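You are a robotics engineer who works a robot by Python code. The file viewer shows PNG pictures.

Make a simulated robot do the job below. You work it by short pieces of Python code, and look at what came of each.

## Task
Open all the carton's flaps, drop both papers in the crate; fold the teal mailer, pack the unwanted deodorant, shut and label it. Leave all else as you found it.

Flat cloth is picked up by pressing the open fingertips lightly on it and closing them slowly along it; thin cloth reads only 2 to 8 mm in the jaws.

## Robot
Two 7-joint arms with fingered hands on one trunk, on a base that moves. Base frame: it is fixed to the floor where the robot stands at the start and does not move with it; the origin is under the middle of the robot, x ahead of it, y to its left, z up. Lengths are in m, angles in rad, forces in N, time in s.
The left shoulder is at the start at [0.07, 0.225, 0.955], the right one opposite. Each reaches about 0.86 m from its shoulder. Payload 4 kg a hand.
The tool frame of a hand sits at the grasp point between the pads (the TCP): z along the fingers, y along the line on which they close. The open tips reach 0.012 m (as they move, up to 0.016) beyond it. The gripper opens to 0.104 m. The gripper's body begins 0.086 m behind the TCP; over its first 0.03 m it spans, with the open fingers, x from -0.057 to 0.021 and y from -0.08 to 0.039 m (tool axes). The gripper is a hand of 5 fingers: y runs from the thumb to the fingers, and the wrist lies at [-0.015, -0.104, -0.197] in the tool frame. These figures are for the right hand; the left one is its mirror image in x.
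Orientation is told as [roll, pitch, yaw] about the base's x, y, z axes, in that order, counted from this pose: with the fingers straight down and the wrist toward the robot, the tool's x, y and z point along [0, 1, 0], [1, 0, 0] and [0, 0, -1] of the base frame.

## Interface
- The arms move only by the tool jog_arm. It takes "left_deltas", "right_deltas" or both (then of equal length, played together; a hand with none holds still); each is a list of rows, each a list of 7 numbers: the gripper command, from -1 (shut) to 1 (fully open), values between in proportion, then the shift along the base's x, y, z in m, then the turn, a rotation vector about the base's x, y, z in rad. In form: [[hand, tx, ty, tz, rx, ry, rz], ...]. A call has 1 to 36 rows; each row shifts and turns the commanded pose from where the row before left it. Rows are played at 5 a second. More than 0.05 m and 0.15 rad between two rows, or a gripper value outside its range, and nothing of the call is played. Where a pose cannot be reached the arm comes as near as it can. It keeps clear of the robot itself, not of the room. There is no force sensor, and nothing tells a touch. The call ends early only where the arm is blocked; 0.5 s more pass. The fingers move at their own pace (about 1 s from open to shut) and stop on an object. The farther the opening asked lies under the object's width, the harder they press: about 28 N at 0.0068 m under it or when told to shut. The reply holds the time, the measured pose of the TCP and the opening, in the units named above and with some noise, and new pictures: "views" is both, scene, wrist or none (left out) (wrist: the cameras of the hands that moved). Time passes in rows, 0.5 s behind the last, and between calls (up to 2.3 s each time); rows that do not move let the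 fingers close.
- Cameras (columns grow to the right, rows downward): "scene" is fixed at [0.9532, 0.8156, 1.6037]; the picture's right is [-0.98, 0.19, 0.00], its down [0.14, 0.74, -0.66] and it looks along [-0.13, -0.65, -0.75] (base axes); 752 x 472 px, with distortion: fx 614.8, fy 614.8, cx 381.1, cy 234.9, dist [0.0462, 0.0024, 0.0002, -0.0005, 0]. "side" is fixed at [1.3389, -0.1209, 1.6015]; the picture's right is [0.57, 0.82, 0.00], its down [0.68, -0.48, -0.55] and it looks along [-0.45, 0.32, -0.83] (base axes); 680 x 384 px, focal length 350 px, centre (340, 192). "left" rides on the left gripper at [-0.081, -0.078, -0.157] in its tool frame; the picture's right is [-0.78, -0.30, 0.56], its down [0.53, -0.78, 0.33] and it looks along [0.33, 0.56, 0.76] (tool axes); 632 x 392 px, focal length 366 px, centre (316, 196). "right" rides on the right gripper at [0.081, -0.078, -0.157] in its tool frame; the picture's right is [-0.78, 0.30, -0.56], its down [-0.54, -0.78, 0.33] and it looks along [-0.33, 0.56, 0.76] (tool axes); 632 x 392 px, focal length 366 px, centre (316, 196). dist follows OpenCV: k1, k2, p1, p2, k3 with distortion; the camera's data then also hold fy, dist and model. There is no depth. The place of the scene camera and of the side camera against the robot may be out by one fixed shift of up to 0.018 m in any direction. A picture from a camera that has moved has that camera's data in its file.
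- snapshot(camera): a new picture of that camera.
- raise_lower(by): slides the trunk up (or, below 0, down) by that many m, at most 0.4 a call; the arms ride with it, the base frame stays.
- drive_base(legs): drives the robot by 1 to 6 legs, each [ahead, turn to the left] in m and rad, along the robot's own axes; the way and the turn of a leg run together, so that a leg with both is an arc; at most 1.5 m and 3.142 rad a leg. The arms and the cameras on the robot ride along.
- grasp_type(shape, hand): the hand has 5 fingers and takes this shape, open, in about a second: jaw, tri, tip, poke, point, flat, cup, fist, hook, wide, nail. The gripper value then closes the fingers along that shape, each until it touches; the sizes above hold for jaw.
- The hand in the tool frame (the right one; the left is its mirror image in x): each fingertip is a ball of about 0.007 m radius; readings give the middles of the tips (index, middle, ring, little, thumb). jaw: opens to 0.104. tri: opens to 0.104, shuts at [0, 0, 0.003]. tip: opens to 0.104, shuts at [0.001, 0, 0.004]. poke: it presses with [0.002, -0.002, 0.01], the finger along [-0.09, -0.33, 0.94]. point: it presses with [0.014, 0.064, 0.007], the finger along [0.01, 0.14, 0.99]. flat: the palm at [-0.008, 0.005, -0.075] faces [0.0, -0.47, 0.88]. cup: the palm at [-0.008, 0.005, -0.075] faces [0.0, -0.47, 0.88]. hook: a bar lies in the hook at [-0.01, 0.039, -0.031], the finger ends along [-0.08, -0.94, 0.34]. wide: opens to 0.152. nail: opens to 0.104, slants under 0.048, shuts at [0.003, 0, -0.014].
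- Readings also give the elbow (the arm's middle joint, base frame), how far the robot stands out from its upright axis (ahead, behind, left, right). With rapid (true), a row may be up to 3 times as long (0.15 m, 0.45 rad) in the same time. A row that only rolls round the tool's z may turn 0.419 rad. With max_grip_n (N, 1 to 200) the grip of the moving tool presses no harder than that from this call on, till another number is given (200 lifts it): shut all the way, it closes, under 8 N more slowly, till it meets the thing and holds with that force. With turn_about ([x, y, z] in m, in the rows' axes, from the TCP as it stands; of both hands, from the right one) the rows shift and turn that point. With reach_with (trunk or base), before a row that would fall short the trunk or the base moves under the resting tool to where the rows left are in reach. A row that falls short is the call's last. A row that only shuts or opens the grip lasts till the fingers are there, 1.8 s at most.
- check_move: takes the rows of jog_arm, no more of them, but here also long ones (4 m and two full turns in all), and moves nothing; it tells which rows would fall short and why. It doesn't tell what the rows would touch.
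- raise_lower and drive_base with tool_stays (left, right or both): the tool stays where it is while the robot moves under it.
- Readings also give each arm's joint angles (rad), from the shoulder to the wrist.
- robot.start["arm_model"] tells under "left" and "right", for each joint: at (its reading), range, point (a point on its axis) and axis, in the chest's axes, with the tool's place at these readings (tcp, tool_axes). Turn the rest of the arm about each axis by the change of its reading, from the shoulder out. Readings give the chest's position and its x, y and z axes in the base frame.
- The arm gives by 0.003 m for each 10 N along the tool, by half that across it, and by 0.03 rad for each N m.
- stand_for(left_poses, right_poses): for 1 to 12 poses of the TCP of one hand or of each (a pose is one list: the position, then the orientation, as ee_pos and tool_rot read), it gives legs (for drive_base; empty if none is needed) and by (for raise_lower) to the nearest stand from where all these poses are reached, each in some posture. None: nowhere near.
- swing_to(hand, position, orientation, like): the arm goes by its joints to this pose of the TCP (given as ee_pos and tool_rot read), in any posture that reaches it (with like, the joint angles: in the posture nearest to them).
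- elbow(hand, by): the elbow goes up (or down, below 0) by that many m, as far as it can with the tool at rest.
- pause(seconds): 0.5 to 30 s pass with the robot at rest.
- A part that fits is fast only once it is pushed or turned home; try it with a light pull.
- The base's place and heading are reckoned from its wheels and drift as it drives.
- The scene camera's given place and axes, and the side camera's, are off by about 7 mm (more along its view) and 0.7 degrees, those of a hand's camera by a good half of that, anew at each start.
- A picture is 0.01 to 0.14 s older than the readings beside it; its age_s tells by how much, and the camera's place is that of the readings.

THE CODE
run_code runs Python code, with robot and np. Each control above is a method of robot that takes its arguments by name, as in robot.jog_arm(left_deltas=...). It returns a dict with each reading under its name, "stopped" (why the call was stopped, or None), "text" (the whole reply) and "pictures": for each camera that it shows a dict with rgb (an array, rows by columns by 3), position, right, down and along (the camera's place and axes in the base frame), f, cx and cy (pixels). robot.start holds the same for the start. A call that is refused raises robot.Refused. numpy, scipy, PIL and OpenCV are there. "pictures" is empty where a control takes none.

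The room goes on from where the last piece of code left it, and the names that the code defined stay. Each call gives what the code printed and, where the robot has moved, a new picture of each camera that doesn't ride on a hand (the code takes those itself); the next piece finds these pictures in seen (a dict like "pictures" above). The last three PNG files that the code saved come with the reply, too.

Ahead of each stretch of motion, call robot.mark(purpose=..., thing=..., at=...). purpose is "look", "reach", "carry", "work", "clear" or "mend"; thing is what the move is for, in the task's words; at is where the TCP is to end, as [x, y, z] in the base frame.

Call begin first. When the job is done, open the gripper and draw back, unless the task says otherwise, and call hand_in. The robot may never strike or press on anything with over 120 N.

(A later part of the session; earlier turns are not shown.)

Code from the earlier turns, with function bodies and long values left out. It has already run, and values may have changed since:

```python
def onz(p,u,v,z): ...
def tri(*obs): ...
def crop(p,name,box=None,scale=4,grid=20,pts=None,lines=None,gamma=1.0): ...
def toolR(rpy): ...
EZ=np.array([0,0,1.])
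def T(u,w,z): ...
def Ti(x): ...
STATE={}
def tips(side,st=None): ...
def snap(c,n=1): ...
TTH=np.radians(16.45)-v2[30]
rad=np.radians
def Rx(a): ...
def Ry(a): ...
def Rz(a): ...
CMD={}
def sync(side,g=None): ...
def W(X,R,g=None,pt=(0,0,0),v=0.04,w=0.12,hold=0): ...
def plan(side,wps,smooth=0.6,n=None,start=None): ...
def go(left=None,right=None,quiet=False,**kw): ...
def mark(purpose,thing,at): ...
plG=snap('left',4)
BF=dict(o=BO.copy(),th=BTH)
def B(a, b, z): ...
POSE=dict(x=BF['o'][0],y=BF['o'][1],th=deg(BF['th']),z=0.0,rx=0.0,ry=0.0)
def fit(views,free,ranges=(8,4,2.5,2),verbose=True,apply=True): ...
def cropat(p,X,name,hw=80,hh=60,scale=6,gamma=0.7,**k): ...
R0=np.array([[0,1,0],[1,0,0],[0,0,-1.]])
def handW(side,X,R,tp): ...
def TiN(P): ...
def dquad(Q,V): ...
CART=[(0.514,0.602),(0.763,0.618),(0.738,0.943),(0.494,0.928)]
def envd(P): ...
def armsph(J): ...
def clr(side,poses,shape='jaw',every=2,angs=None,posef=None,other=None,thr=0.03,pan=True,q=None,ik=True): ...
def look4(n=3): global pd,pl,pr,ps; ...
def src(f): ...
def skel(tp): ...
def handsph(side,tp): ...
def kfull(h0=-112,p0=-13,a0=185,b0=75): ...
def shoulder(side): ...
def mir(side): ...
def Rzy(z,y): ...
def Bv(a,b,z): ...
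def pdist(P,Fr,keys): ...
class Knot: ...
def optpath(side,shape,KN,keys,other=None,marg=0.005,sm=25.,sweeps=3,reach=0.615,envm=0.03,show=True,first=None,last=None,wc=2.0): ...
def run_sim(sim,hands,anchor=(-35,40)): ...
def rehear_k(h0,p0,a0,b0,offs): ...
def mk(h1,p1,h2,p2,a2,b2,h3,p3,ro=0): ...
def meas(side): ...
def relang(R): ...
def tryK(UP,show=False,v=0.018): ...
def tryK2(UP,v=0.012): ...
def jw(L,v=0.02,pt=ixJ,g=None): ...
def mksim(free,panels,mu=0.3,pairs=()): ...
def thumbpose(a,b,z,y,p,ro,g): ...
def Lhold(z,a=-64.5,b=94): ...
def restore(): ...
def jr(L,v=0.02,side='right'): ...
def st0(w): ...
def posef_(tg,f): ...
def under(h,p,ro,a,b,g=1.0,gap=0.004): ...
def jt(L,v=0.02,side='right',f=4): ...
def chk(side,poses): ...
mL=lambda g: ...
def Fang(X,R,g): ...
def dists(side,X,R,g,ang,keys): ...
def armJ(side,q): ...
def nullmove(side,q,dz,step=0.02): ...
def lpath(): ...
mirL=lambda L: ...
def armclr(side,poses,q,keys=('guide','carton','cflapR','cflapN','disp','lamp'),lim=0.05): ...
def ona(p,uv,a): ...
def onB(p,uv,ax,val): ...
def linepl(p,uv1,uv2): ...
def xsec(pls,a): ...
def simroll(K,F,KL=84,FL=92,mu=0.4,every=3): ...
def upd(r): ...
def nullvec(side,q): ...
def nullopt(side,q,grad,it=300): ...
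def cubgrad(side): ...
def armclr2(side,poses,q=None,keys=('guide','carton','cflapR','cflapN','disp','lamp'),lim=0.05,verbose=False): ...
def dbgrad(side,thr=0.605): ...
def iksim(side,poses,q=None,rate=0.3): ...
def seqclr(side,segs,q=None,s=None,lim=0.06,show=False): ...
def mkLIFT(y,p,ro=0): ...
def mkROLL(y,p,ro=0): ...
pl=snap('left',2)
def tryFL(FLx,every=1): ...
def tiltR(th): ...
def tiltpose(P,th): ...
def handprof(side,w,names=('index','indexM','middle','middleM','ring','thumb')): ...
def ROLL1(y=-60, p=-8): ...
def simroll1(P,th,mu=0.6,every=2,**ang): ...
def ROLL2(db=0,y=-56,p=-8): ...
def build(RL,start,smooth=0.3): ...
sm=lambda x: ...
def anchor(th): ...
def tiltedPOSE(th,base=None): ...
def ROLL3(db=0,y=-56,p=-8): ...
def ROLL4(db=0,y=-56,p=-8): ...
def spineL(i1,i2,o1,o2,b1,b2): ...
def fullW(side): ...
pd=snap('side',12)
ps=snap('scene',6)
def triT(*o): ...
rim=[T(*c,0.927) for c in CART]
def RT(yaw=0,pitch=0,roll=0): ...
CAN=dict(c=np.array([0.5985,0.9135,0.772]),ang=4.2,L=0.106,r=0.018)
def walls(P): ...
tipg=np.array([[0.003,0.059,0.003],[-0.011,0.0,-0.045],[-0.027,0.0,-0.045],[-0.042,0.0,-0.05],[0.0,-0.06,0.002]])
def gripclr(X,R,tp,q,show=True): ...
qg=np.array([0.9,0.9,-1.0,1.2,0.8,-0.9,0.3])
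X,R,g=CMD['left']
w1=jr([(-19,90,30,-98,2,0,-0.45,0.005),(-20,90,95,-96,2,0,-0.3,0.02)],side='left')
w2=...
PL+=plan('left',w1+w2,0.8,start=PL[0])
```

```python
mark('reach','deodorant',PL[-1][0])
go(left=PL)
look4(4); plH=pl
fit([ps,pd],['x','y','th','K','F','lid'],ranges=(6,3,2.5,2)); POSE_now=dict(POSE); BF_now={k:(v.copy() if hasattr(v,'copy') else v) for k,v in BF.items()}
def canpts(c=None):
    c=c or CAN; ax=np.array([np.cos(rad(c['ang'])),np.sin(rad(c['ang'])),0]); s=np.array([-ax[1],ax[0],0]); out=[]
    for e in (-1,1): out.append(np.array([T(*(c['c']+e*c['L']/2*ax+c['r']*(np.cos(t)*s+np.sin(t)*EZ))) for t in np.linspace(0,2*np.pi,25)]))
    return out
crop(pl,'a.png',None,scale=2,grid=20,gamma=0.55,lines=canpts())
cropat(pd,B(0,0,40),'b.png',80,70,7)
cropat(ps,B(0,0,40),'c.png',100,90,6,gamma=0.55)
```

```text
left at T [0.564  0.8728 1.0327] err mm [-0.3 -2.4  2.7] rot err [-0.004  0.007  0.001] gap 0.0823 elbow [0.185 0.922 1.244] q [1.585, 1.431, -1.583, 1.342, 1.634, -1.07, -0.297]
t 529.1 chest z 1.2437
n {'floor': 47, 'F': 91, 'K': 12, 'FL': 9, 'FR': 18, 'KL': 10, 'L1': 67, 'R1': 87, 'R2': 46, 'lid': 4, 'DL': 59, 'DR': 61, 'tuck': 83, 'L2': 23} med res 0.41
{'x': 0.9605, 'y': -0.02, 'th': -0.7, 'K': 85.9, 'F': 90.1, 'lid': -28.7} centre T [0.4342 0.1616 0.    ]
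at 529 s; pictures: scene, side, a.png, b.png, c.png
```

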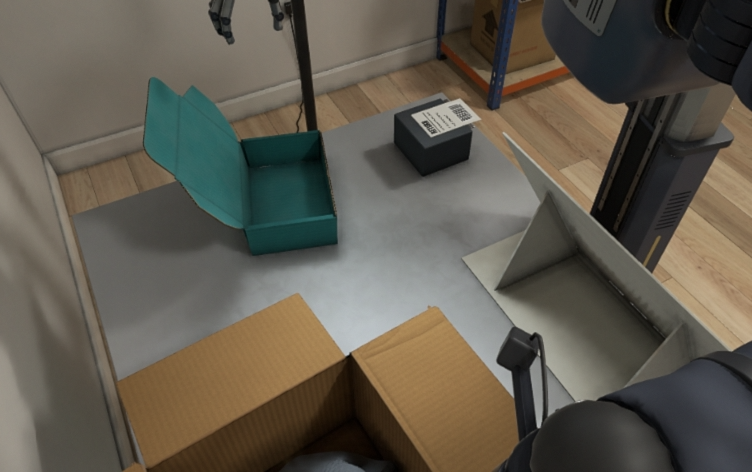

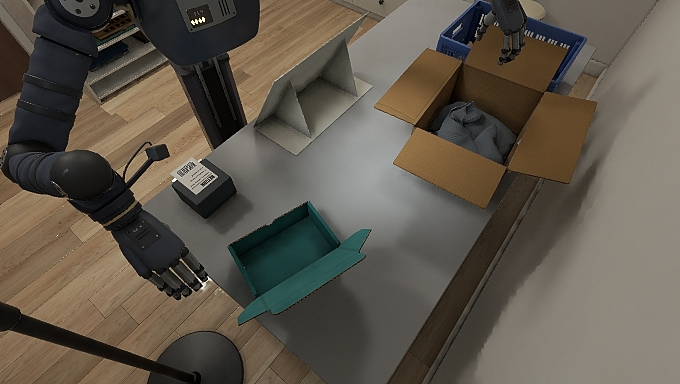

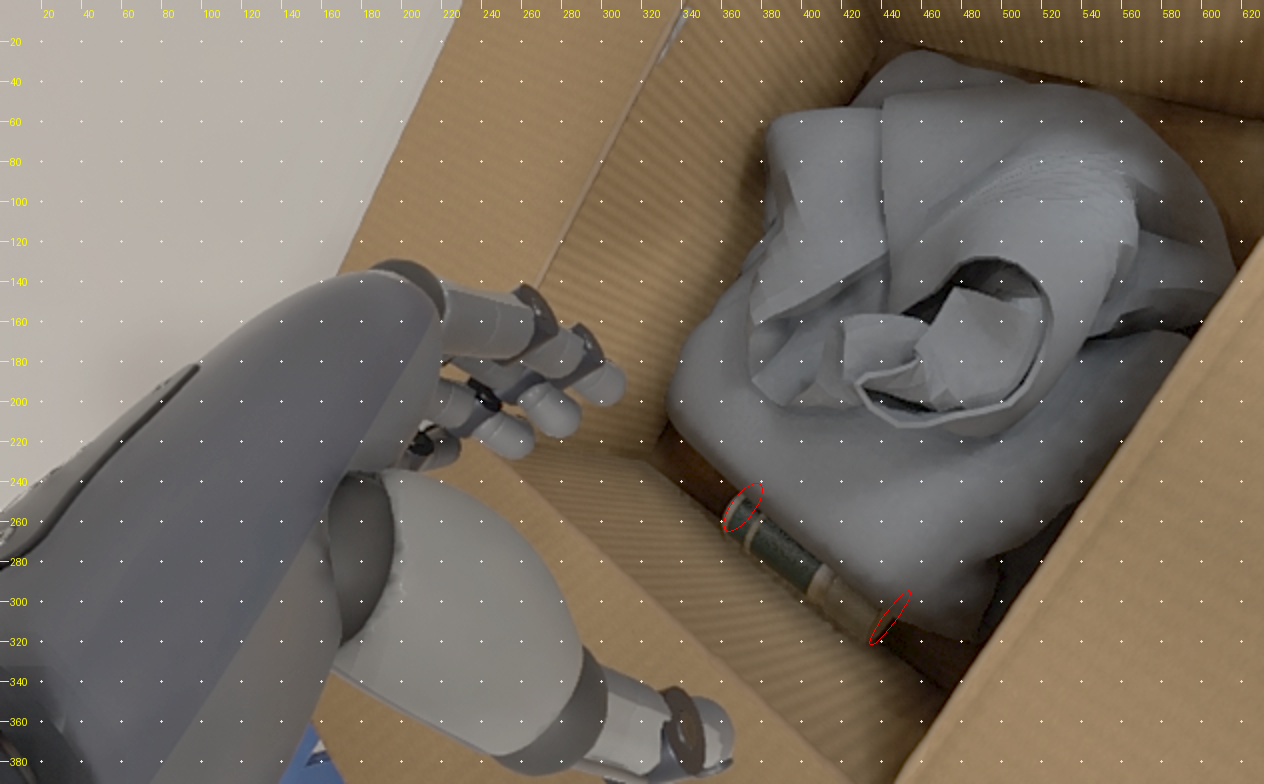

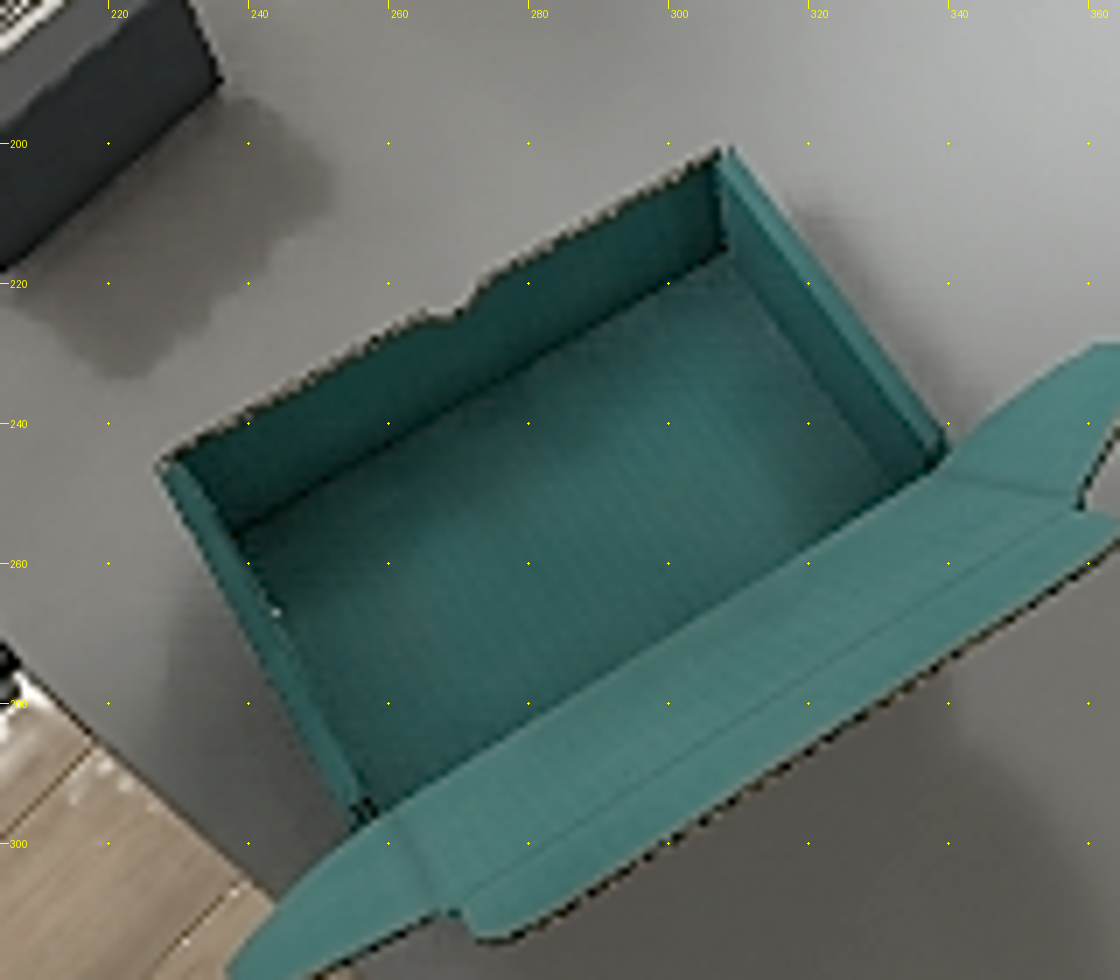

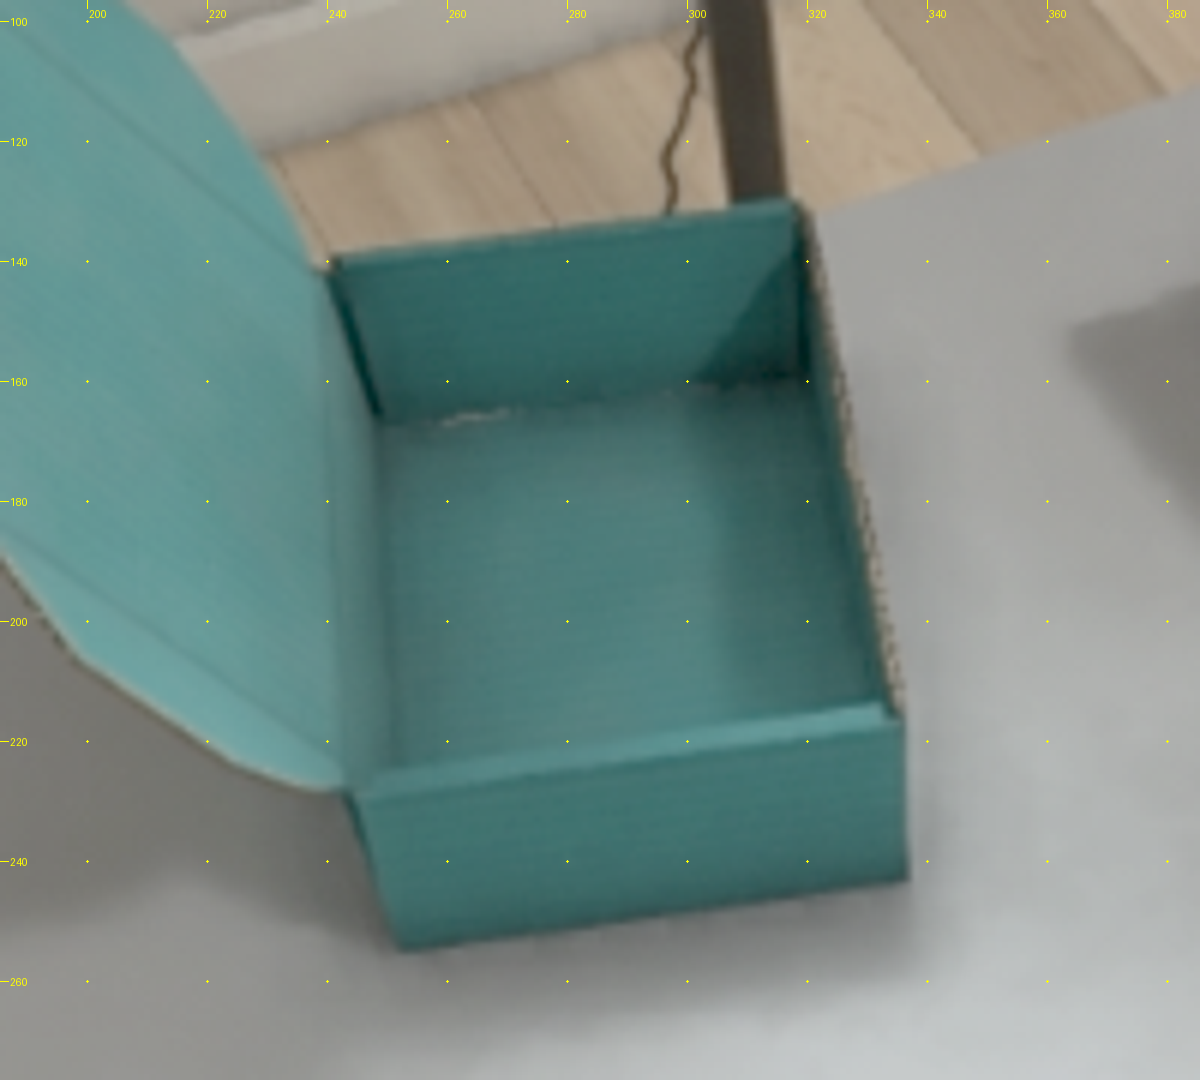

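```python
plH=snap('left',10)
crop(plH,'a.png',(340,225,490,345),scale=8,grid=10,gamma=0.42,lines=canpts())
crop(plH,'b.png',(340,225,490,345),scale=8,grid=10,gamma=0.42)
crop(plG,'c.png',(465,190,565,320),scale=8,grid=10,gamma=0.42,lines=canpts())
print(Ti(plH['position']))
print('collar tip',triT((plH,428,191),(pd,472,100.8)),'left fold',triT((plH,376,190),(pd,494,123.5)))
```

```text
[0.4763 0.8047 1.1915]
collar tip ([0.5844, 0.8105, 0.9055], [0.0024, 0.0024]) left fold ([0.6619, 0.8431, 0.8362], [0.0001, 0.0001])
at 529 s; pictures: a.png, b.png, c.png
```

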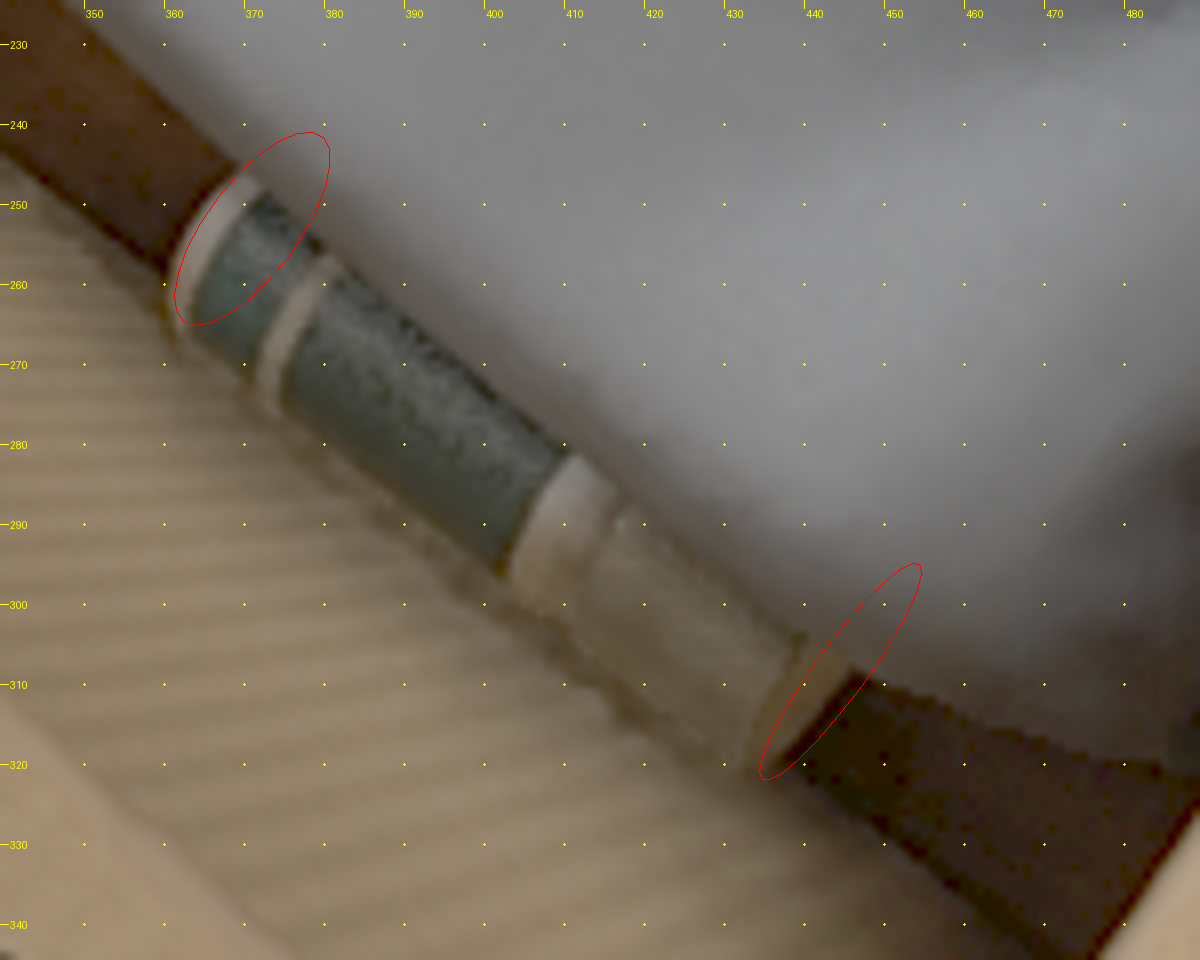

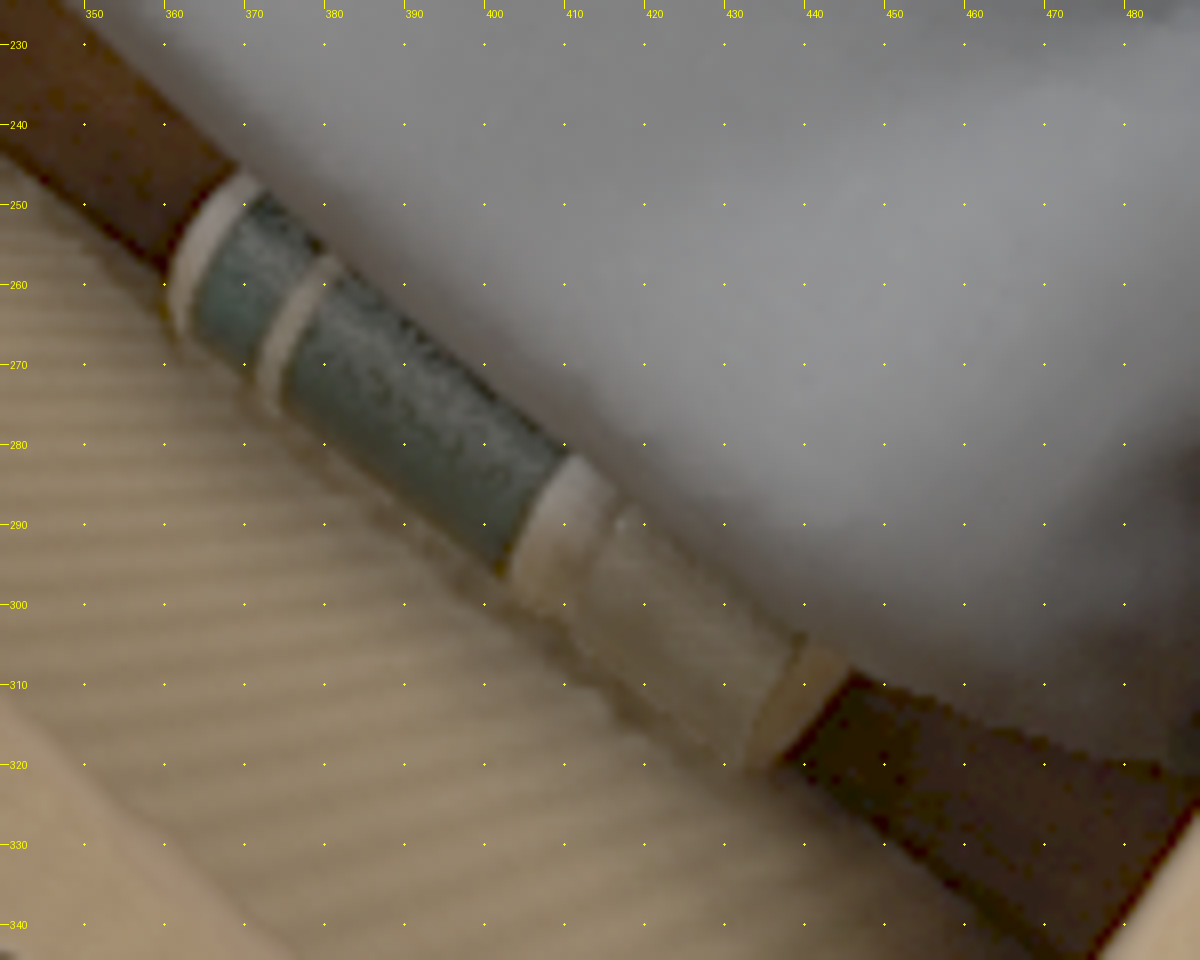

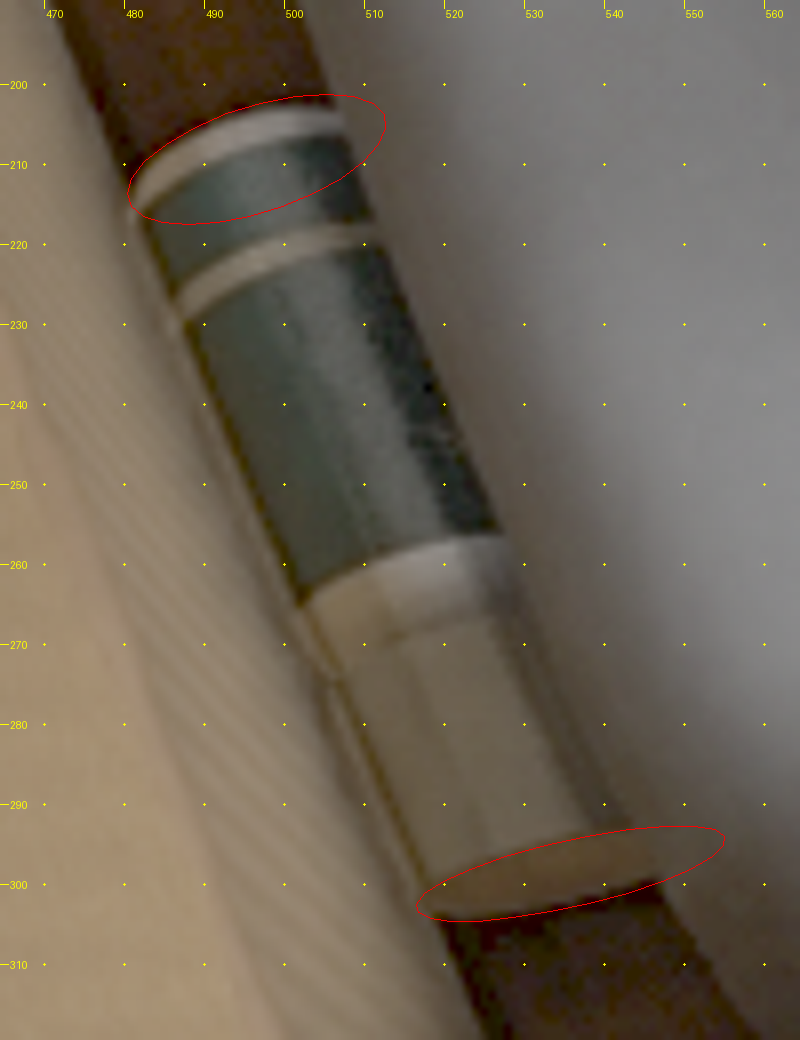

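```python
import time
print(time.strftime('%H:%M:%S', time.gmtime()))
look4('c1')
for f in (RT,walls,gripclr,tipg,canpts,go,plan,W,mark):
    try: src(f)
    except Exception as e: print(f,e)
print(CAN)
```

```text
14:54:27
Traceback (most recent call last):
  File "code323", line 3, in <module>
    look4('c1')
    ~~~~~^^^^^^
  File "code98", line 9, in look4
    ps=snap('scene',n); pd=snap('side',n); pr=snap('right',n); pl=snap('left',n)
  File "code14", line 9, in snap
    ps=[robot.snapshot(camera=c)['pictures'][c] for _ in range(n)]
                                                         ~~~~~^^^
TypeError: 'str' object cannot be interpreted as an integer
at 529 s; pictures: none, as the robot has not moved
```

```python
look4(4)
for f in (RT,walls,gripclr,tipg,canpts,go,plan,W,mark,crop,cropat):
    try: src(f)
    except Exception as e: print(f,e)
print(CAN)
from PIL import Image
Image.fromarray(np.asarray(pl['rgb']).astype(np.uint8)).resize((1264,784)).save('a.png')
Image.fromarray(np.asarray(ps['rgb']).astype(np.uint8)).resize((1504,944)).save('b.png')
Image.fromarray(np.asarray(pd['rgb']).astype(np.uint8)).resize((1360,768)).save('c.png')
```

```text
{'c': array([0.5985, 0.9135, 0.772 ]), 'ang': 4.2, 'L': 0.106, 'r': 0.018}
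at 529 s; pictures: a.png, b.png, c.png
```

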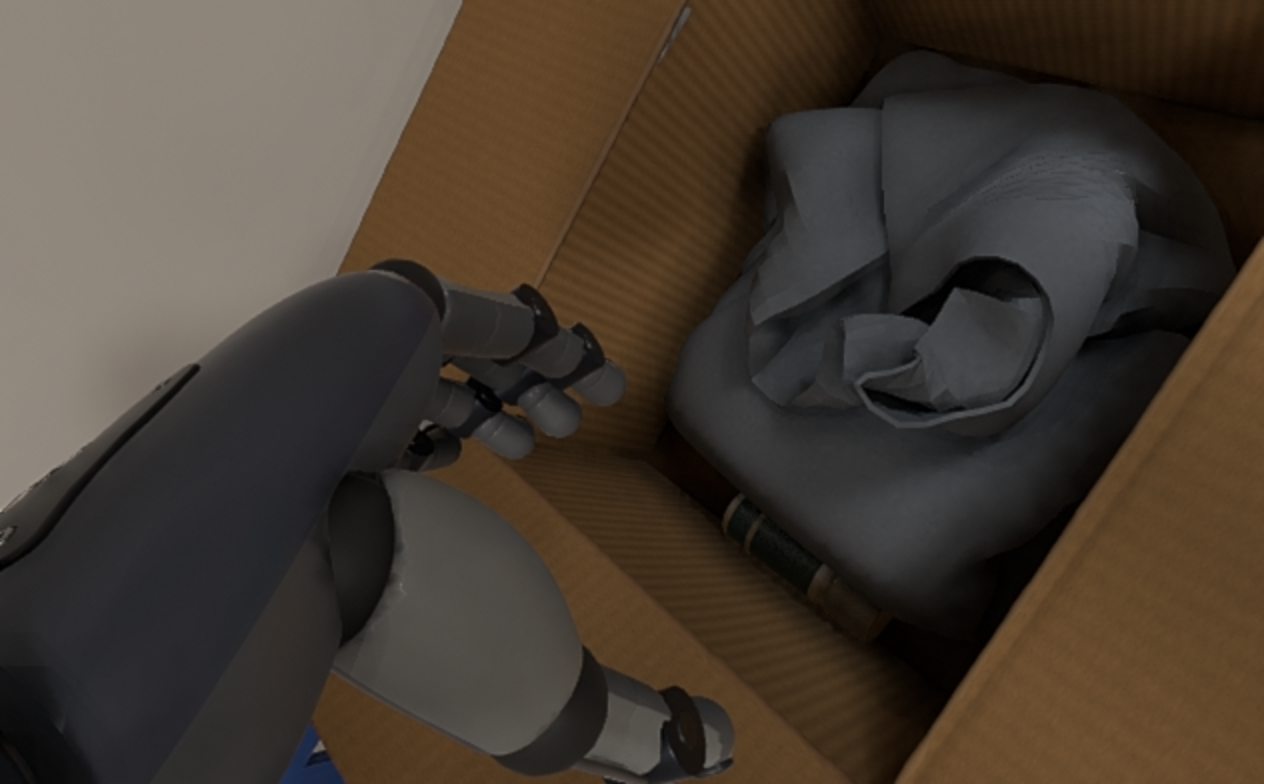

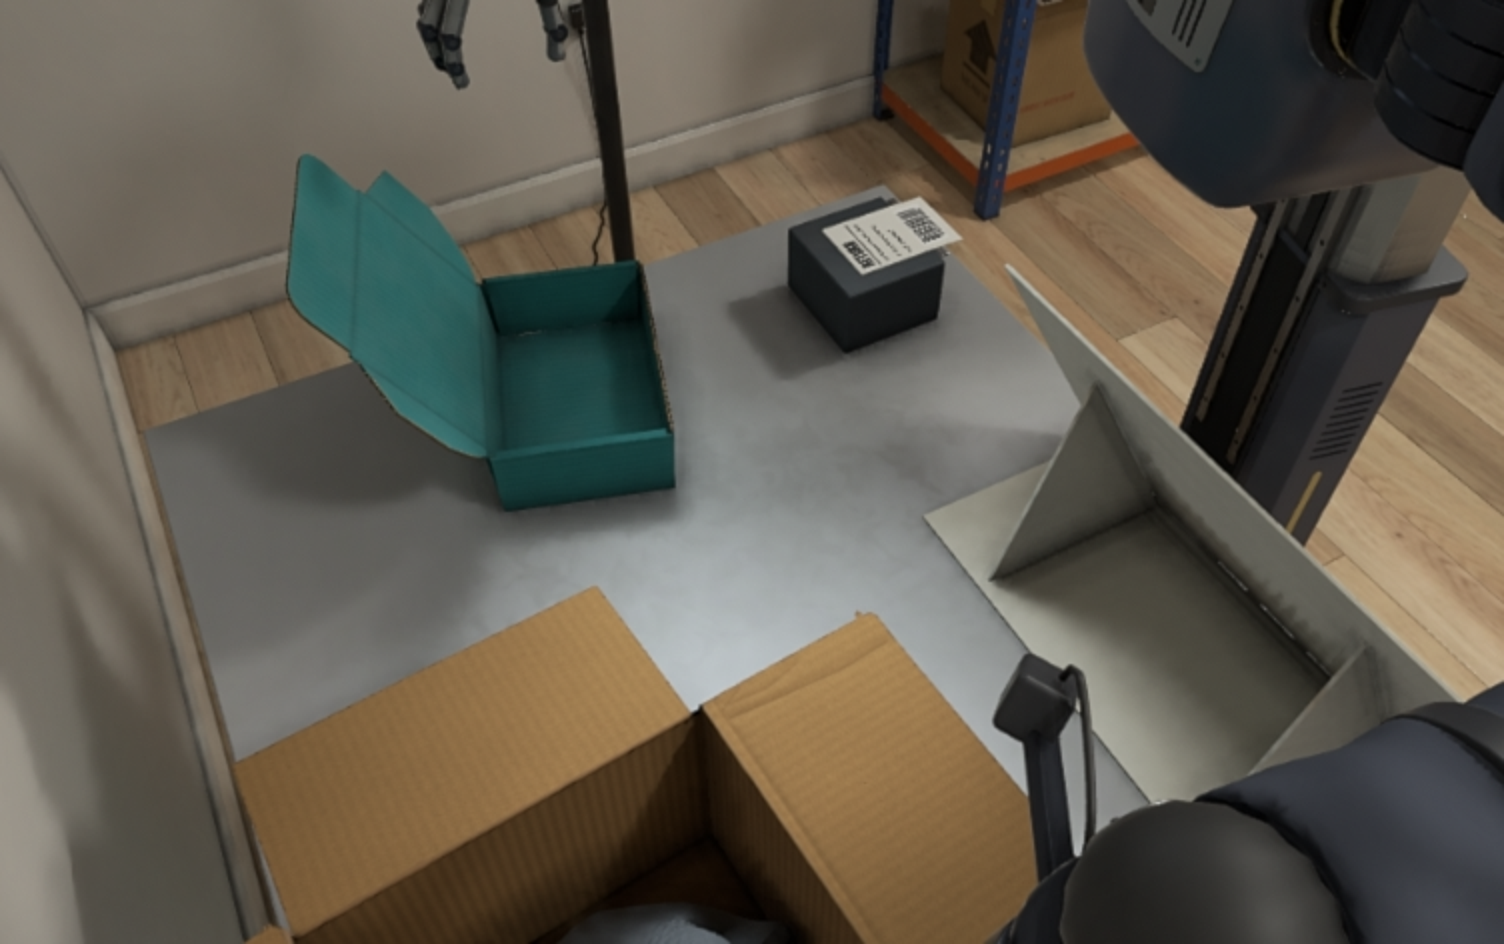

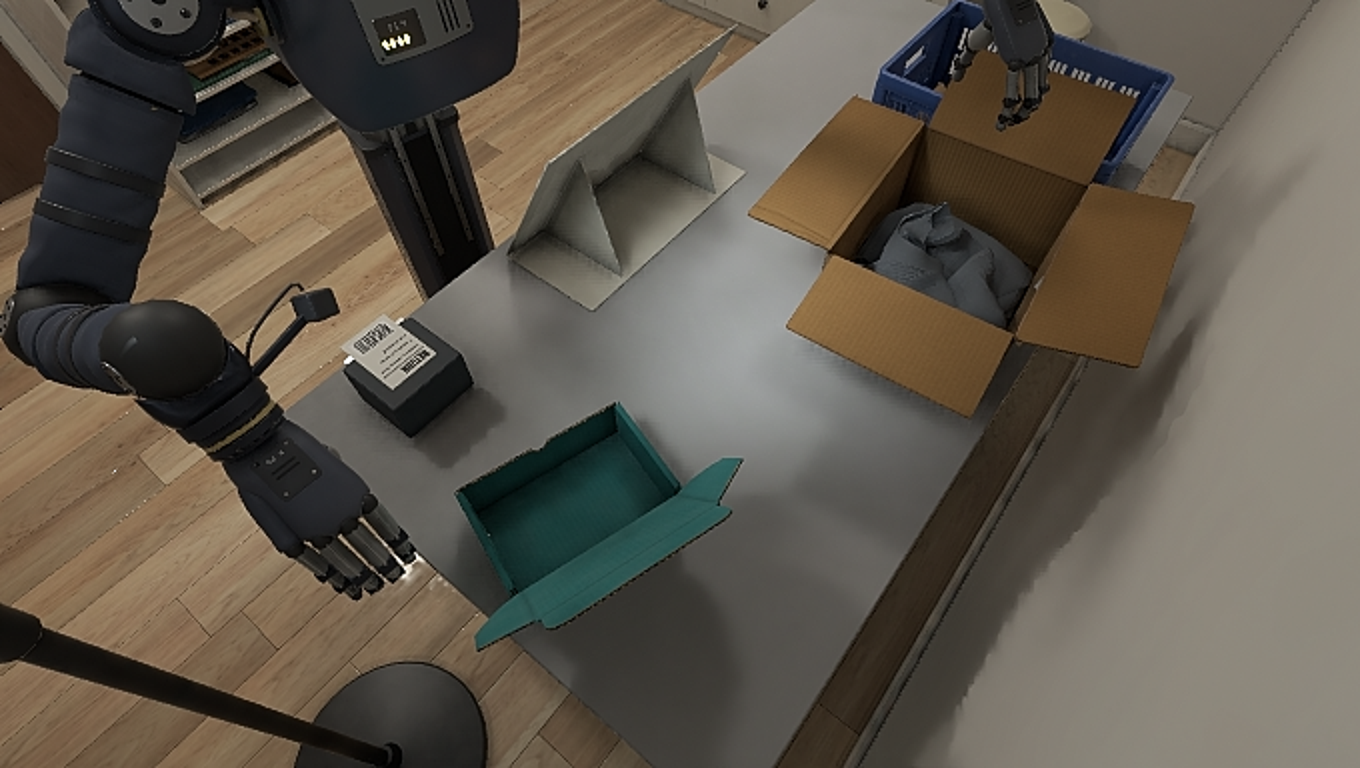

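```python
mark('reach','deodorant',T(0.599,0.9145,0.775))
r=upd(robot.grasp_type(shape='tip',hand='left')); sync('left',1.0)
print(r['text'][:1500])
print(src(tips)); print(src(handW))
X=np.array(STATE['left_ee_pos']); R=toolR(STATE['left_tool_rot'])
print(((tips('left')-X)@R*1000).round(1))
print((tipg*1000).round(1))
pl=snap('left',4); pd=snap('side',6)
crop(pl,'a.png',None,2,0,gamma=0.7)
cropat(pd,X+np.array([0,0,0.03]),'b.png',50,35,10)
```

```text
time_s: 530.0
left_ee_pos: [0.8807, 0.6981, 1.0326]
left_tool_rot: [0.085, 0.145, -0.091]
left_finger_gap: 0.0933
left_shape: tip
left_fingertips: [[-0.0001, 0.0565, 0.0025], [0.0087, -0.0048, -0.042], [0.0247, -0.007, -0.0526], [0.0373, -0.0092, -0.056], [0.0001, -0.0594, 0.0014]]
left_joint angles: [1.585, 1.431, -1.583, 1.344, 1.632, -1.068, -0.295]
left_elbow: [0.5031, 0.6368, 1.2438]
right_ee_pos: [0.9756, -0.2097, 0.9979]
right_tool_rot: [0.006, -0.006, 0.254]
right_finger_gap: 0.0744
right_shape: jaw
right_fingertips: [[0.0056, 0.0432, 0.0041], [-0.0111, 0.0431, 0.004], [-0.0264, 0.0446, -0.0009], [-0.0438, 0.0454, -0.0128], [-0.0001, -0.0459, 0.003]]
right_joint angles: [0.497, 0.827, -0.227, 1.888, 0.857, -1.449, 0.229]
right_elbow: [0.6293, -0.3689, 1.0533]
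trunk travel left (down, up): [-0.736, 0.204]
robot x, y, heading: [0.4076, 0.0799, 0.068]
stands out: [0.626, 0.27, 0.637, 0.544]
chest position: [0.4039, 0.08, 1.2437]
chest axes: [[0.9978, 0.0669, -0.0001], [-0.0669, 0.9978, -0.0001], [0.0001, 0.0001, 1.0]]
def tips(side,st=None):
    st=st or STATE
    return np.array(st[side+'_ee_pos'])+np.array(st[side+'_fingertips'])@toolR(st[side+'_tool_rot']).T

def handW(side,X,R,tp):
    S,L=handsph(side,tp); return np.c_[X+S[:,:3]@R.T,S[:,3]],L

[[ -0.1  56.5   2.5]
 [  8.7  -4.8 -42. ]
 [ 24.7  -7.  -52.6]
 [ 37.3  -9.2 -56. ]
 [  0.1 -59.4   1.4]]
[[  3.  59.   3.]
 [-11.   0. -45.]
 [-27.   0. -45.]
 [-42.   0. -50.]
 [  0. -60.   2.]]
at 531 s; pictures: scene, side, a.png, b.png
```

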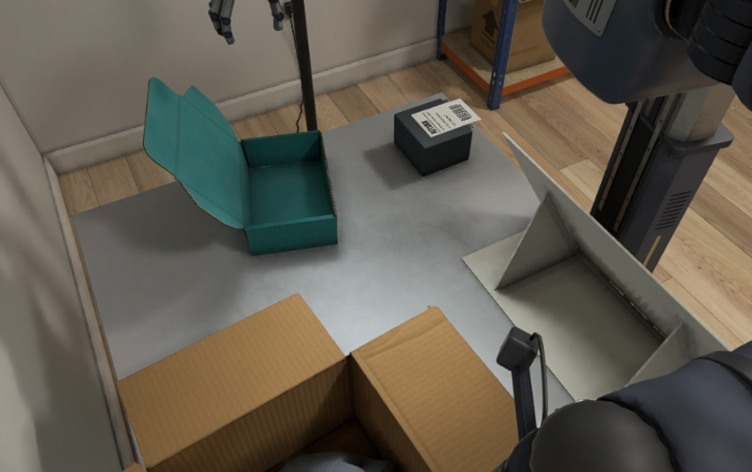

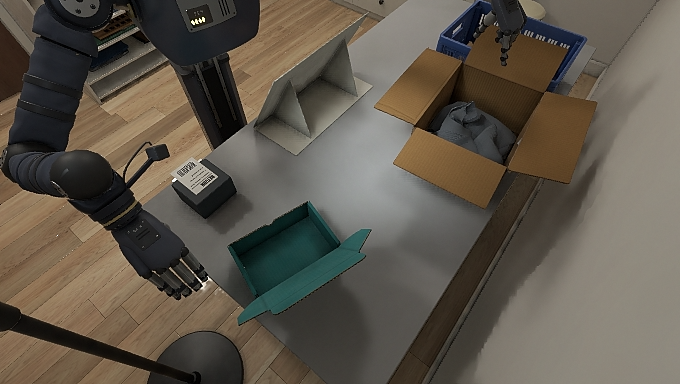

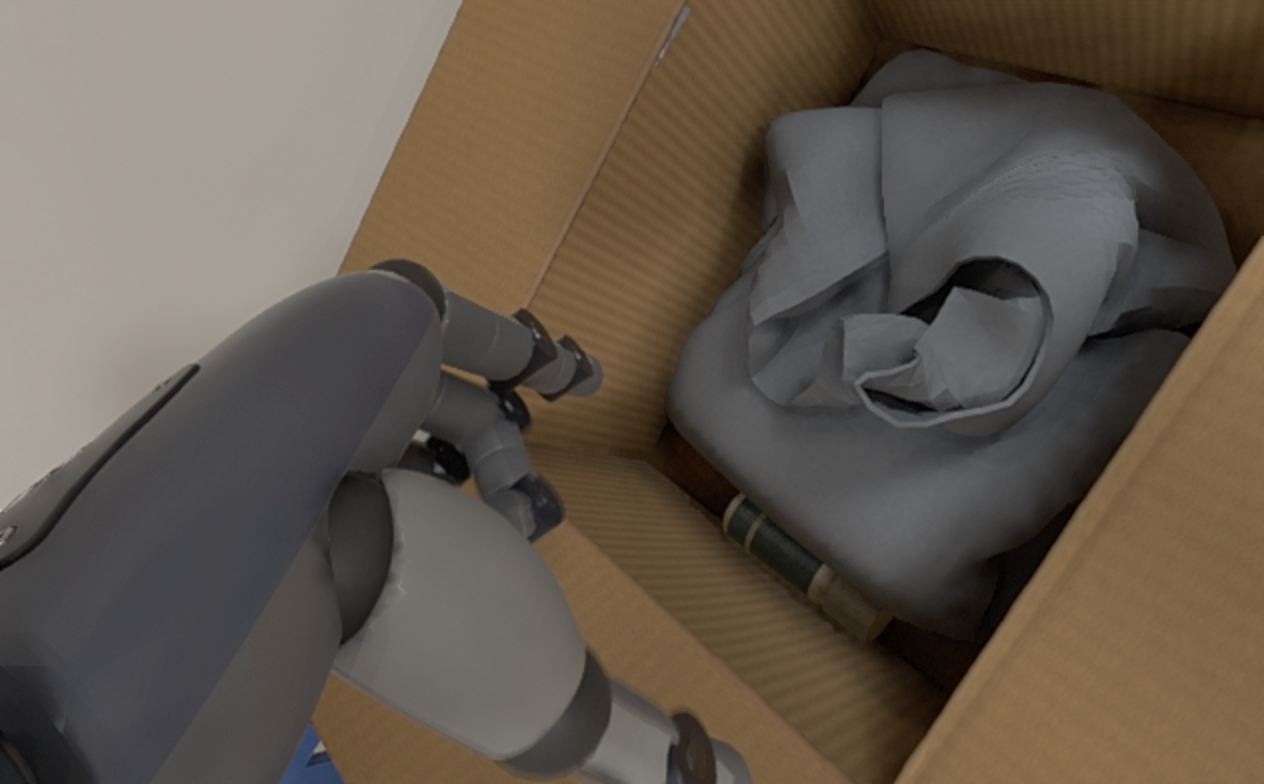

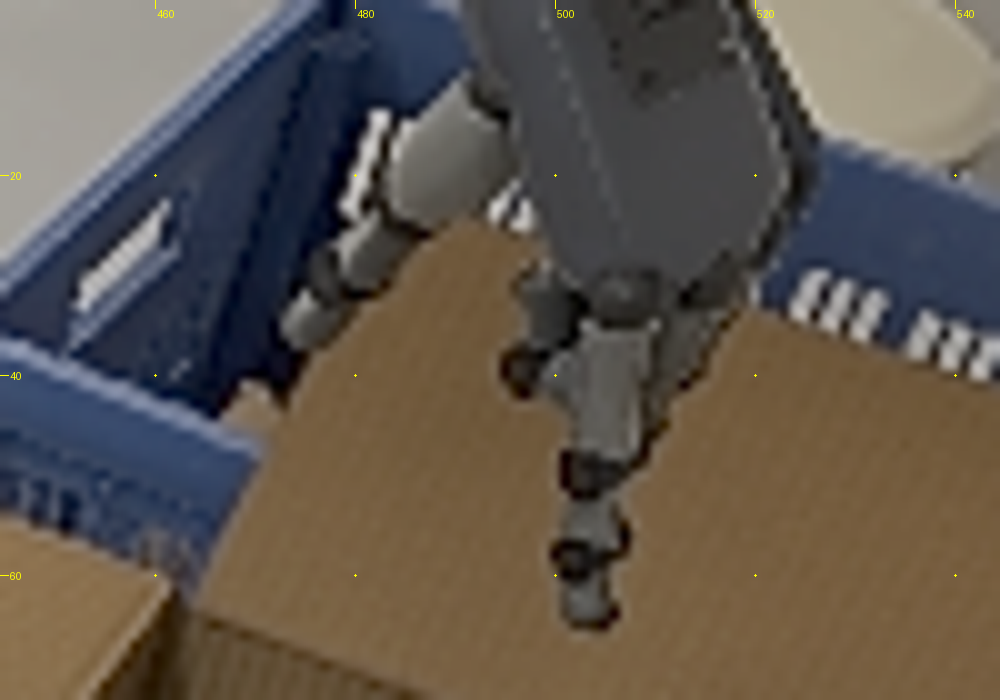

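```python
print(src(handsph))
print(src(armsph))
pr=snap('right',4); ps=snap('scene',6)
crop(pr,'a.png',None,2,0,gamma=0.7)
crop(pl,'b.png',(150,110,420,392),4,20,gamma=0.7,pts=tips('left'))
cropat(pd,X+np.array([0,0,0.03]),'c.png',50,35,10,pts=tips('left'))
```

```text
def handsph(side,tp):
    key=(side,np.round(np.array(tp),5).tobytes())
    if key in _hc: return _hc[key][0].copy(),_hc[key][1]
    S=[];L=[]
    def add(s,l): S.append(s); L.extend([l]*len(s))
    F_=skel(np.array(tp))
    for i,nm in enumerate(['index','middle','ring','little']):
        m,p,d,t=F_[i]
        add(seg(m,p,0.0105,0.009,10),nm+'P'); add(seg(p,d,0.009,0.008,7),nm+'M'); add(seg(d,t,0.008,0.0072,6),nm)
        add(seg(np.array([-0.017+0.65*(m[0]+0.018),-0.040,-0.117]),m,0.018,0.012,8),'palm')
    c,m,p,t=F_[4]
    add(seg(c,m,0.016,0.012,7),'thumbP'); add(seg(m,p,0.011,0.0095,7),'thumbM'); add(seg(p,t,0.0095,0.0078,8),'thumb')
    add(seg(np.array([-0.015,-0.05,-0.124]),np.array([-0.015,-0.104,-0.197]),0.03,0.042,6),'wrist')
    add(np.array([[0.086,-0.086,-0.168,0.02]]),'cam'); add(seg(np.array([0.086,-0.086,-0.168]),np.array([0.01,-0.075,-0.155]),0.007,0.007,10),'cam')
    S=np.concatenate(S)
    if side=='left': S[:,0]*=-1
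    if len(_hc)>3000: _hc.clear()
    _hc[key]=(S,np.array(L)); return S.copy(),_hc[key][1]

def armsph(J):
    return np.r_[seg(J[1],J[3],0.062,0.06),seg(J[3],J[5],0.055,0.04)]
at 534 s; pictures: a.png, b.png, c.png
```

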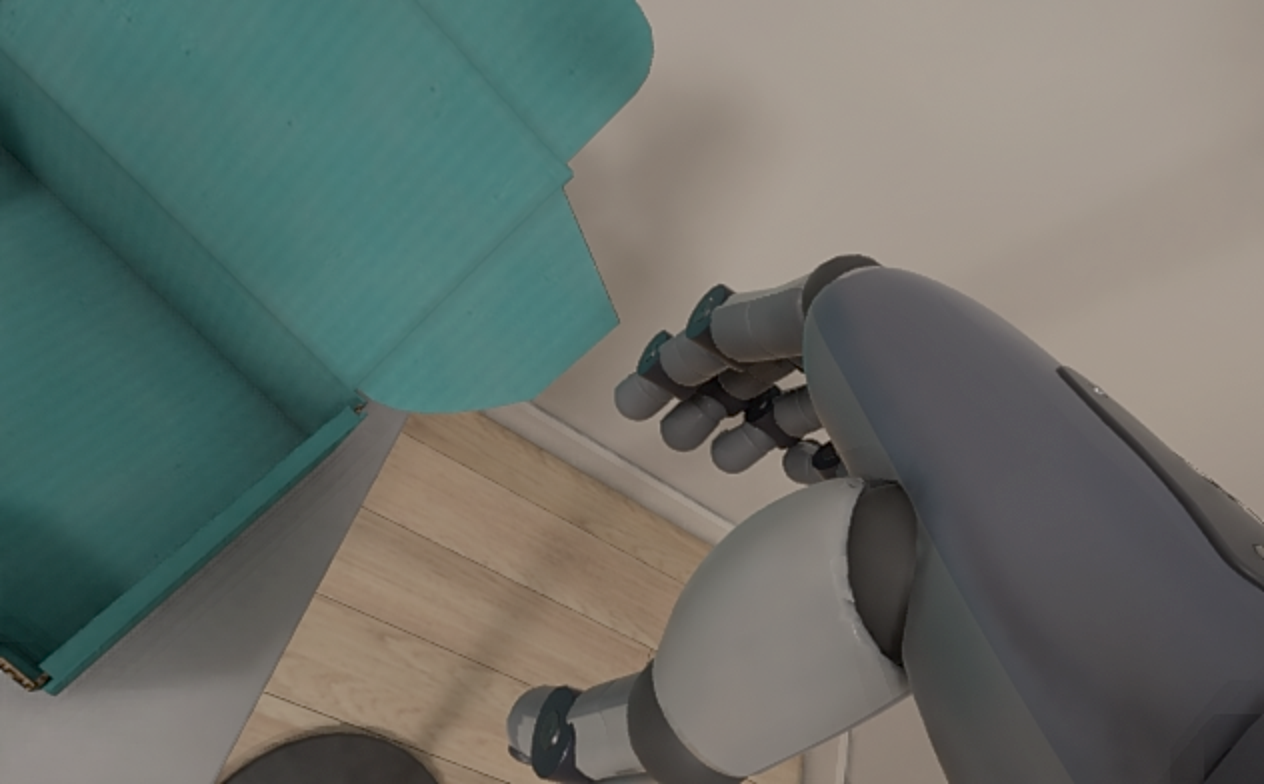

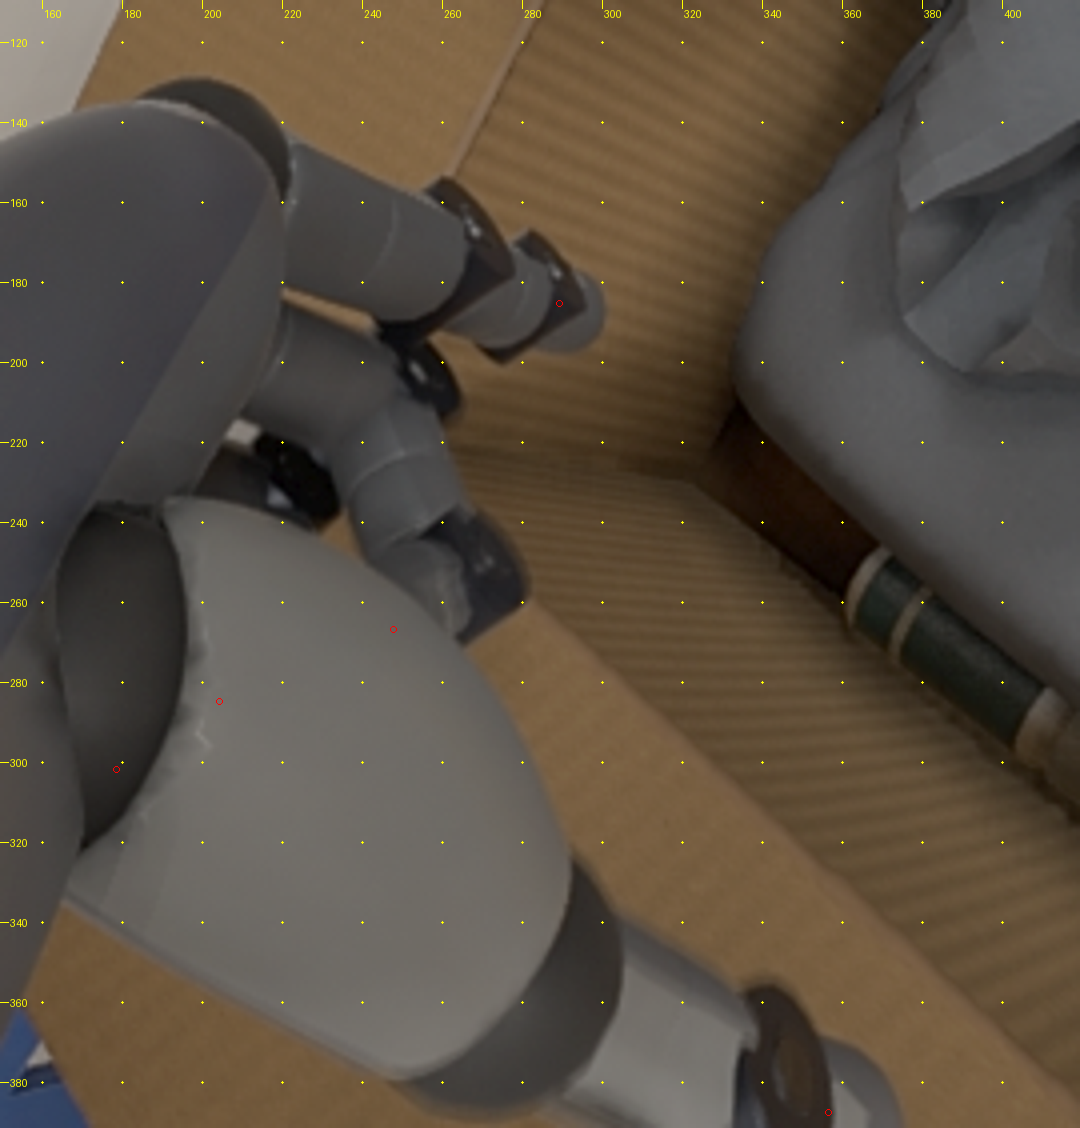

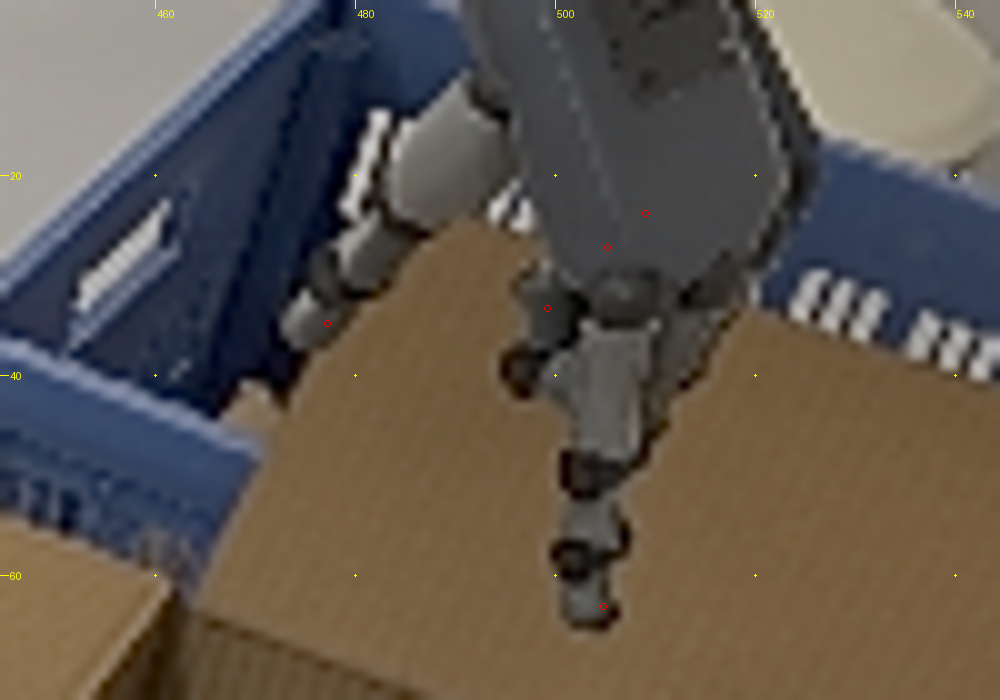

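```python
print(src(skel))
tpL=np.array(STATE['left_fingertips']); 
print([ (np.array(f)*1000).round(0).tolist() for f in skel(tpL*np.array([-1,1,1]))])
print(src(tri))
off=np.array([2.2,0.3])
for nm,a,b in (('ttip',(357,388),(475,34.5)),('tIP',(341,381),(478.7,29.3)),('tMCP',(268,350),(486,23)),('itip',(289,186),(503,63)),('iDIP',(279,182),(503.5,57)),('iPIP',(256,173),(504,49)),('iMCP',(195,158),(507,32))):
    try:
        o=tri([(pl,*a),(pd,*(np.array(b)+off))])
        P_=o[0] if isinstance(o,tuple) else o
        print(nm,((np.array(P_)-X)@R*1000).round(1), o[1] if isinstance(o,tuple) else '')
    except Exception as e: print(e); break
```

```text
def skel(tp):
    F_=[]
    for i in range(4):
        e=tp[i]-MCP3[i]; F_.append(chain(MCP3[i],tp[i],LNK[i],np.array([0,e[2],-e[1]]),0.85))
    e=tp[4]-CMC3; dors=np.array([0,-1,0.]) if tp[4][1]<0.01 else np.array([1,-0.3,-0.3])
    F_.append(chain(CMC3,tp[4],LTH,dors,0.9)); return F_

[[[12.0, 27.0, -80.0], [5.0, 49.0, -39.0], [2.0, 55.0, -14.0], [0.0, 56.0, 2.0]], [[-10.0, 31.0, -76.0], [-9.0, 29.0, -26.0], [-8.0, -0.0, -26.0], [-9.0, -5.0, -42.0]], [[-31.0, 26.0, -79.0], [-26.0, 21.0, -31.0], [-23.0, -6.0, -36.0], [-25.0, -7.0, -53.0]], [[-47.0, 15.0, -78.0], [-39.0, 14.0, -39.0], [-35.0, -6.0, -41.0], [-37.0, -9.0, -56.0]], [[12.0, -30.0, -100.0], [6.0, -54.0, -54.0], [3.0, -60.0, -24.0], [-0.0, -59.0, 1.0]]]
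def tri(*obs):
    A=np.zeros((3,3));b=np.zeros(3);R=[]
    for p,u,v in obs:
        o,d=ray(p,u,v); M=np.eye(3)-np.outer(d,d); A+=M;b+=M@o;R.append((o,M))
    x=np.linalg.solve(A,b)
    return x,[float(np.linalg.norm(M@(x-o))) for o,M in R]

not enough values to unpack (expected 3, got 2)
at 534 s; pictures: none, as the robot has not moved
```

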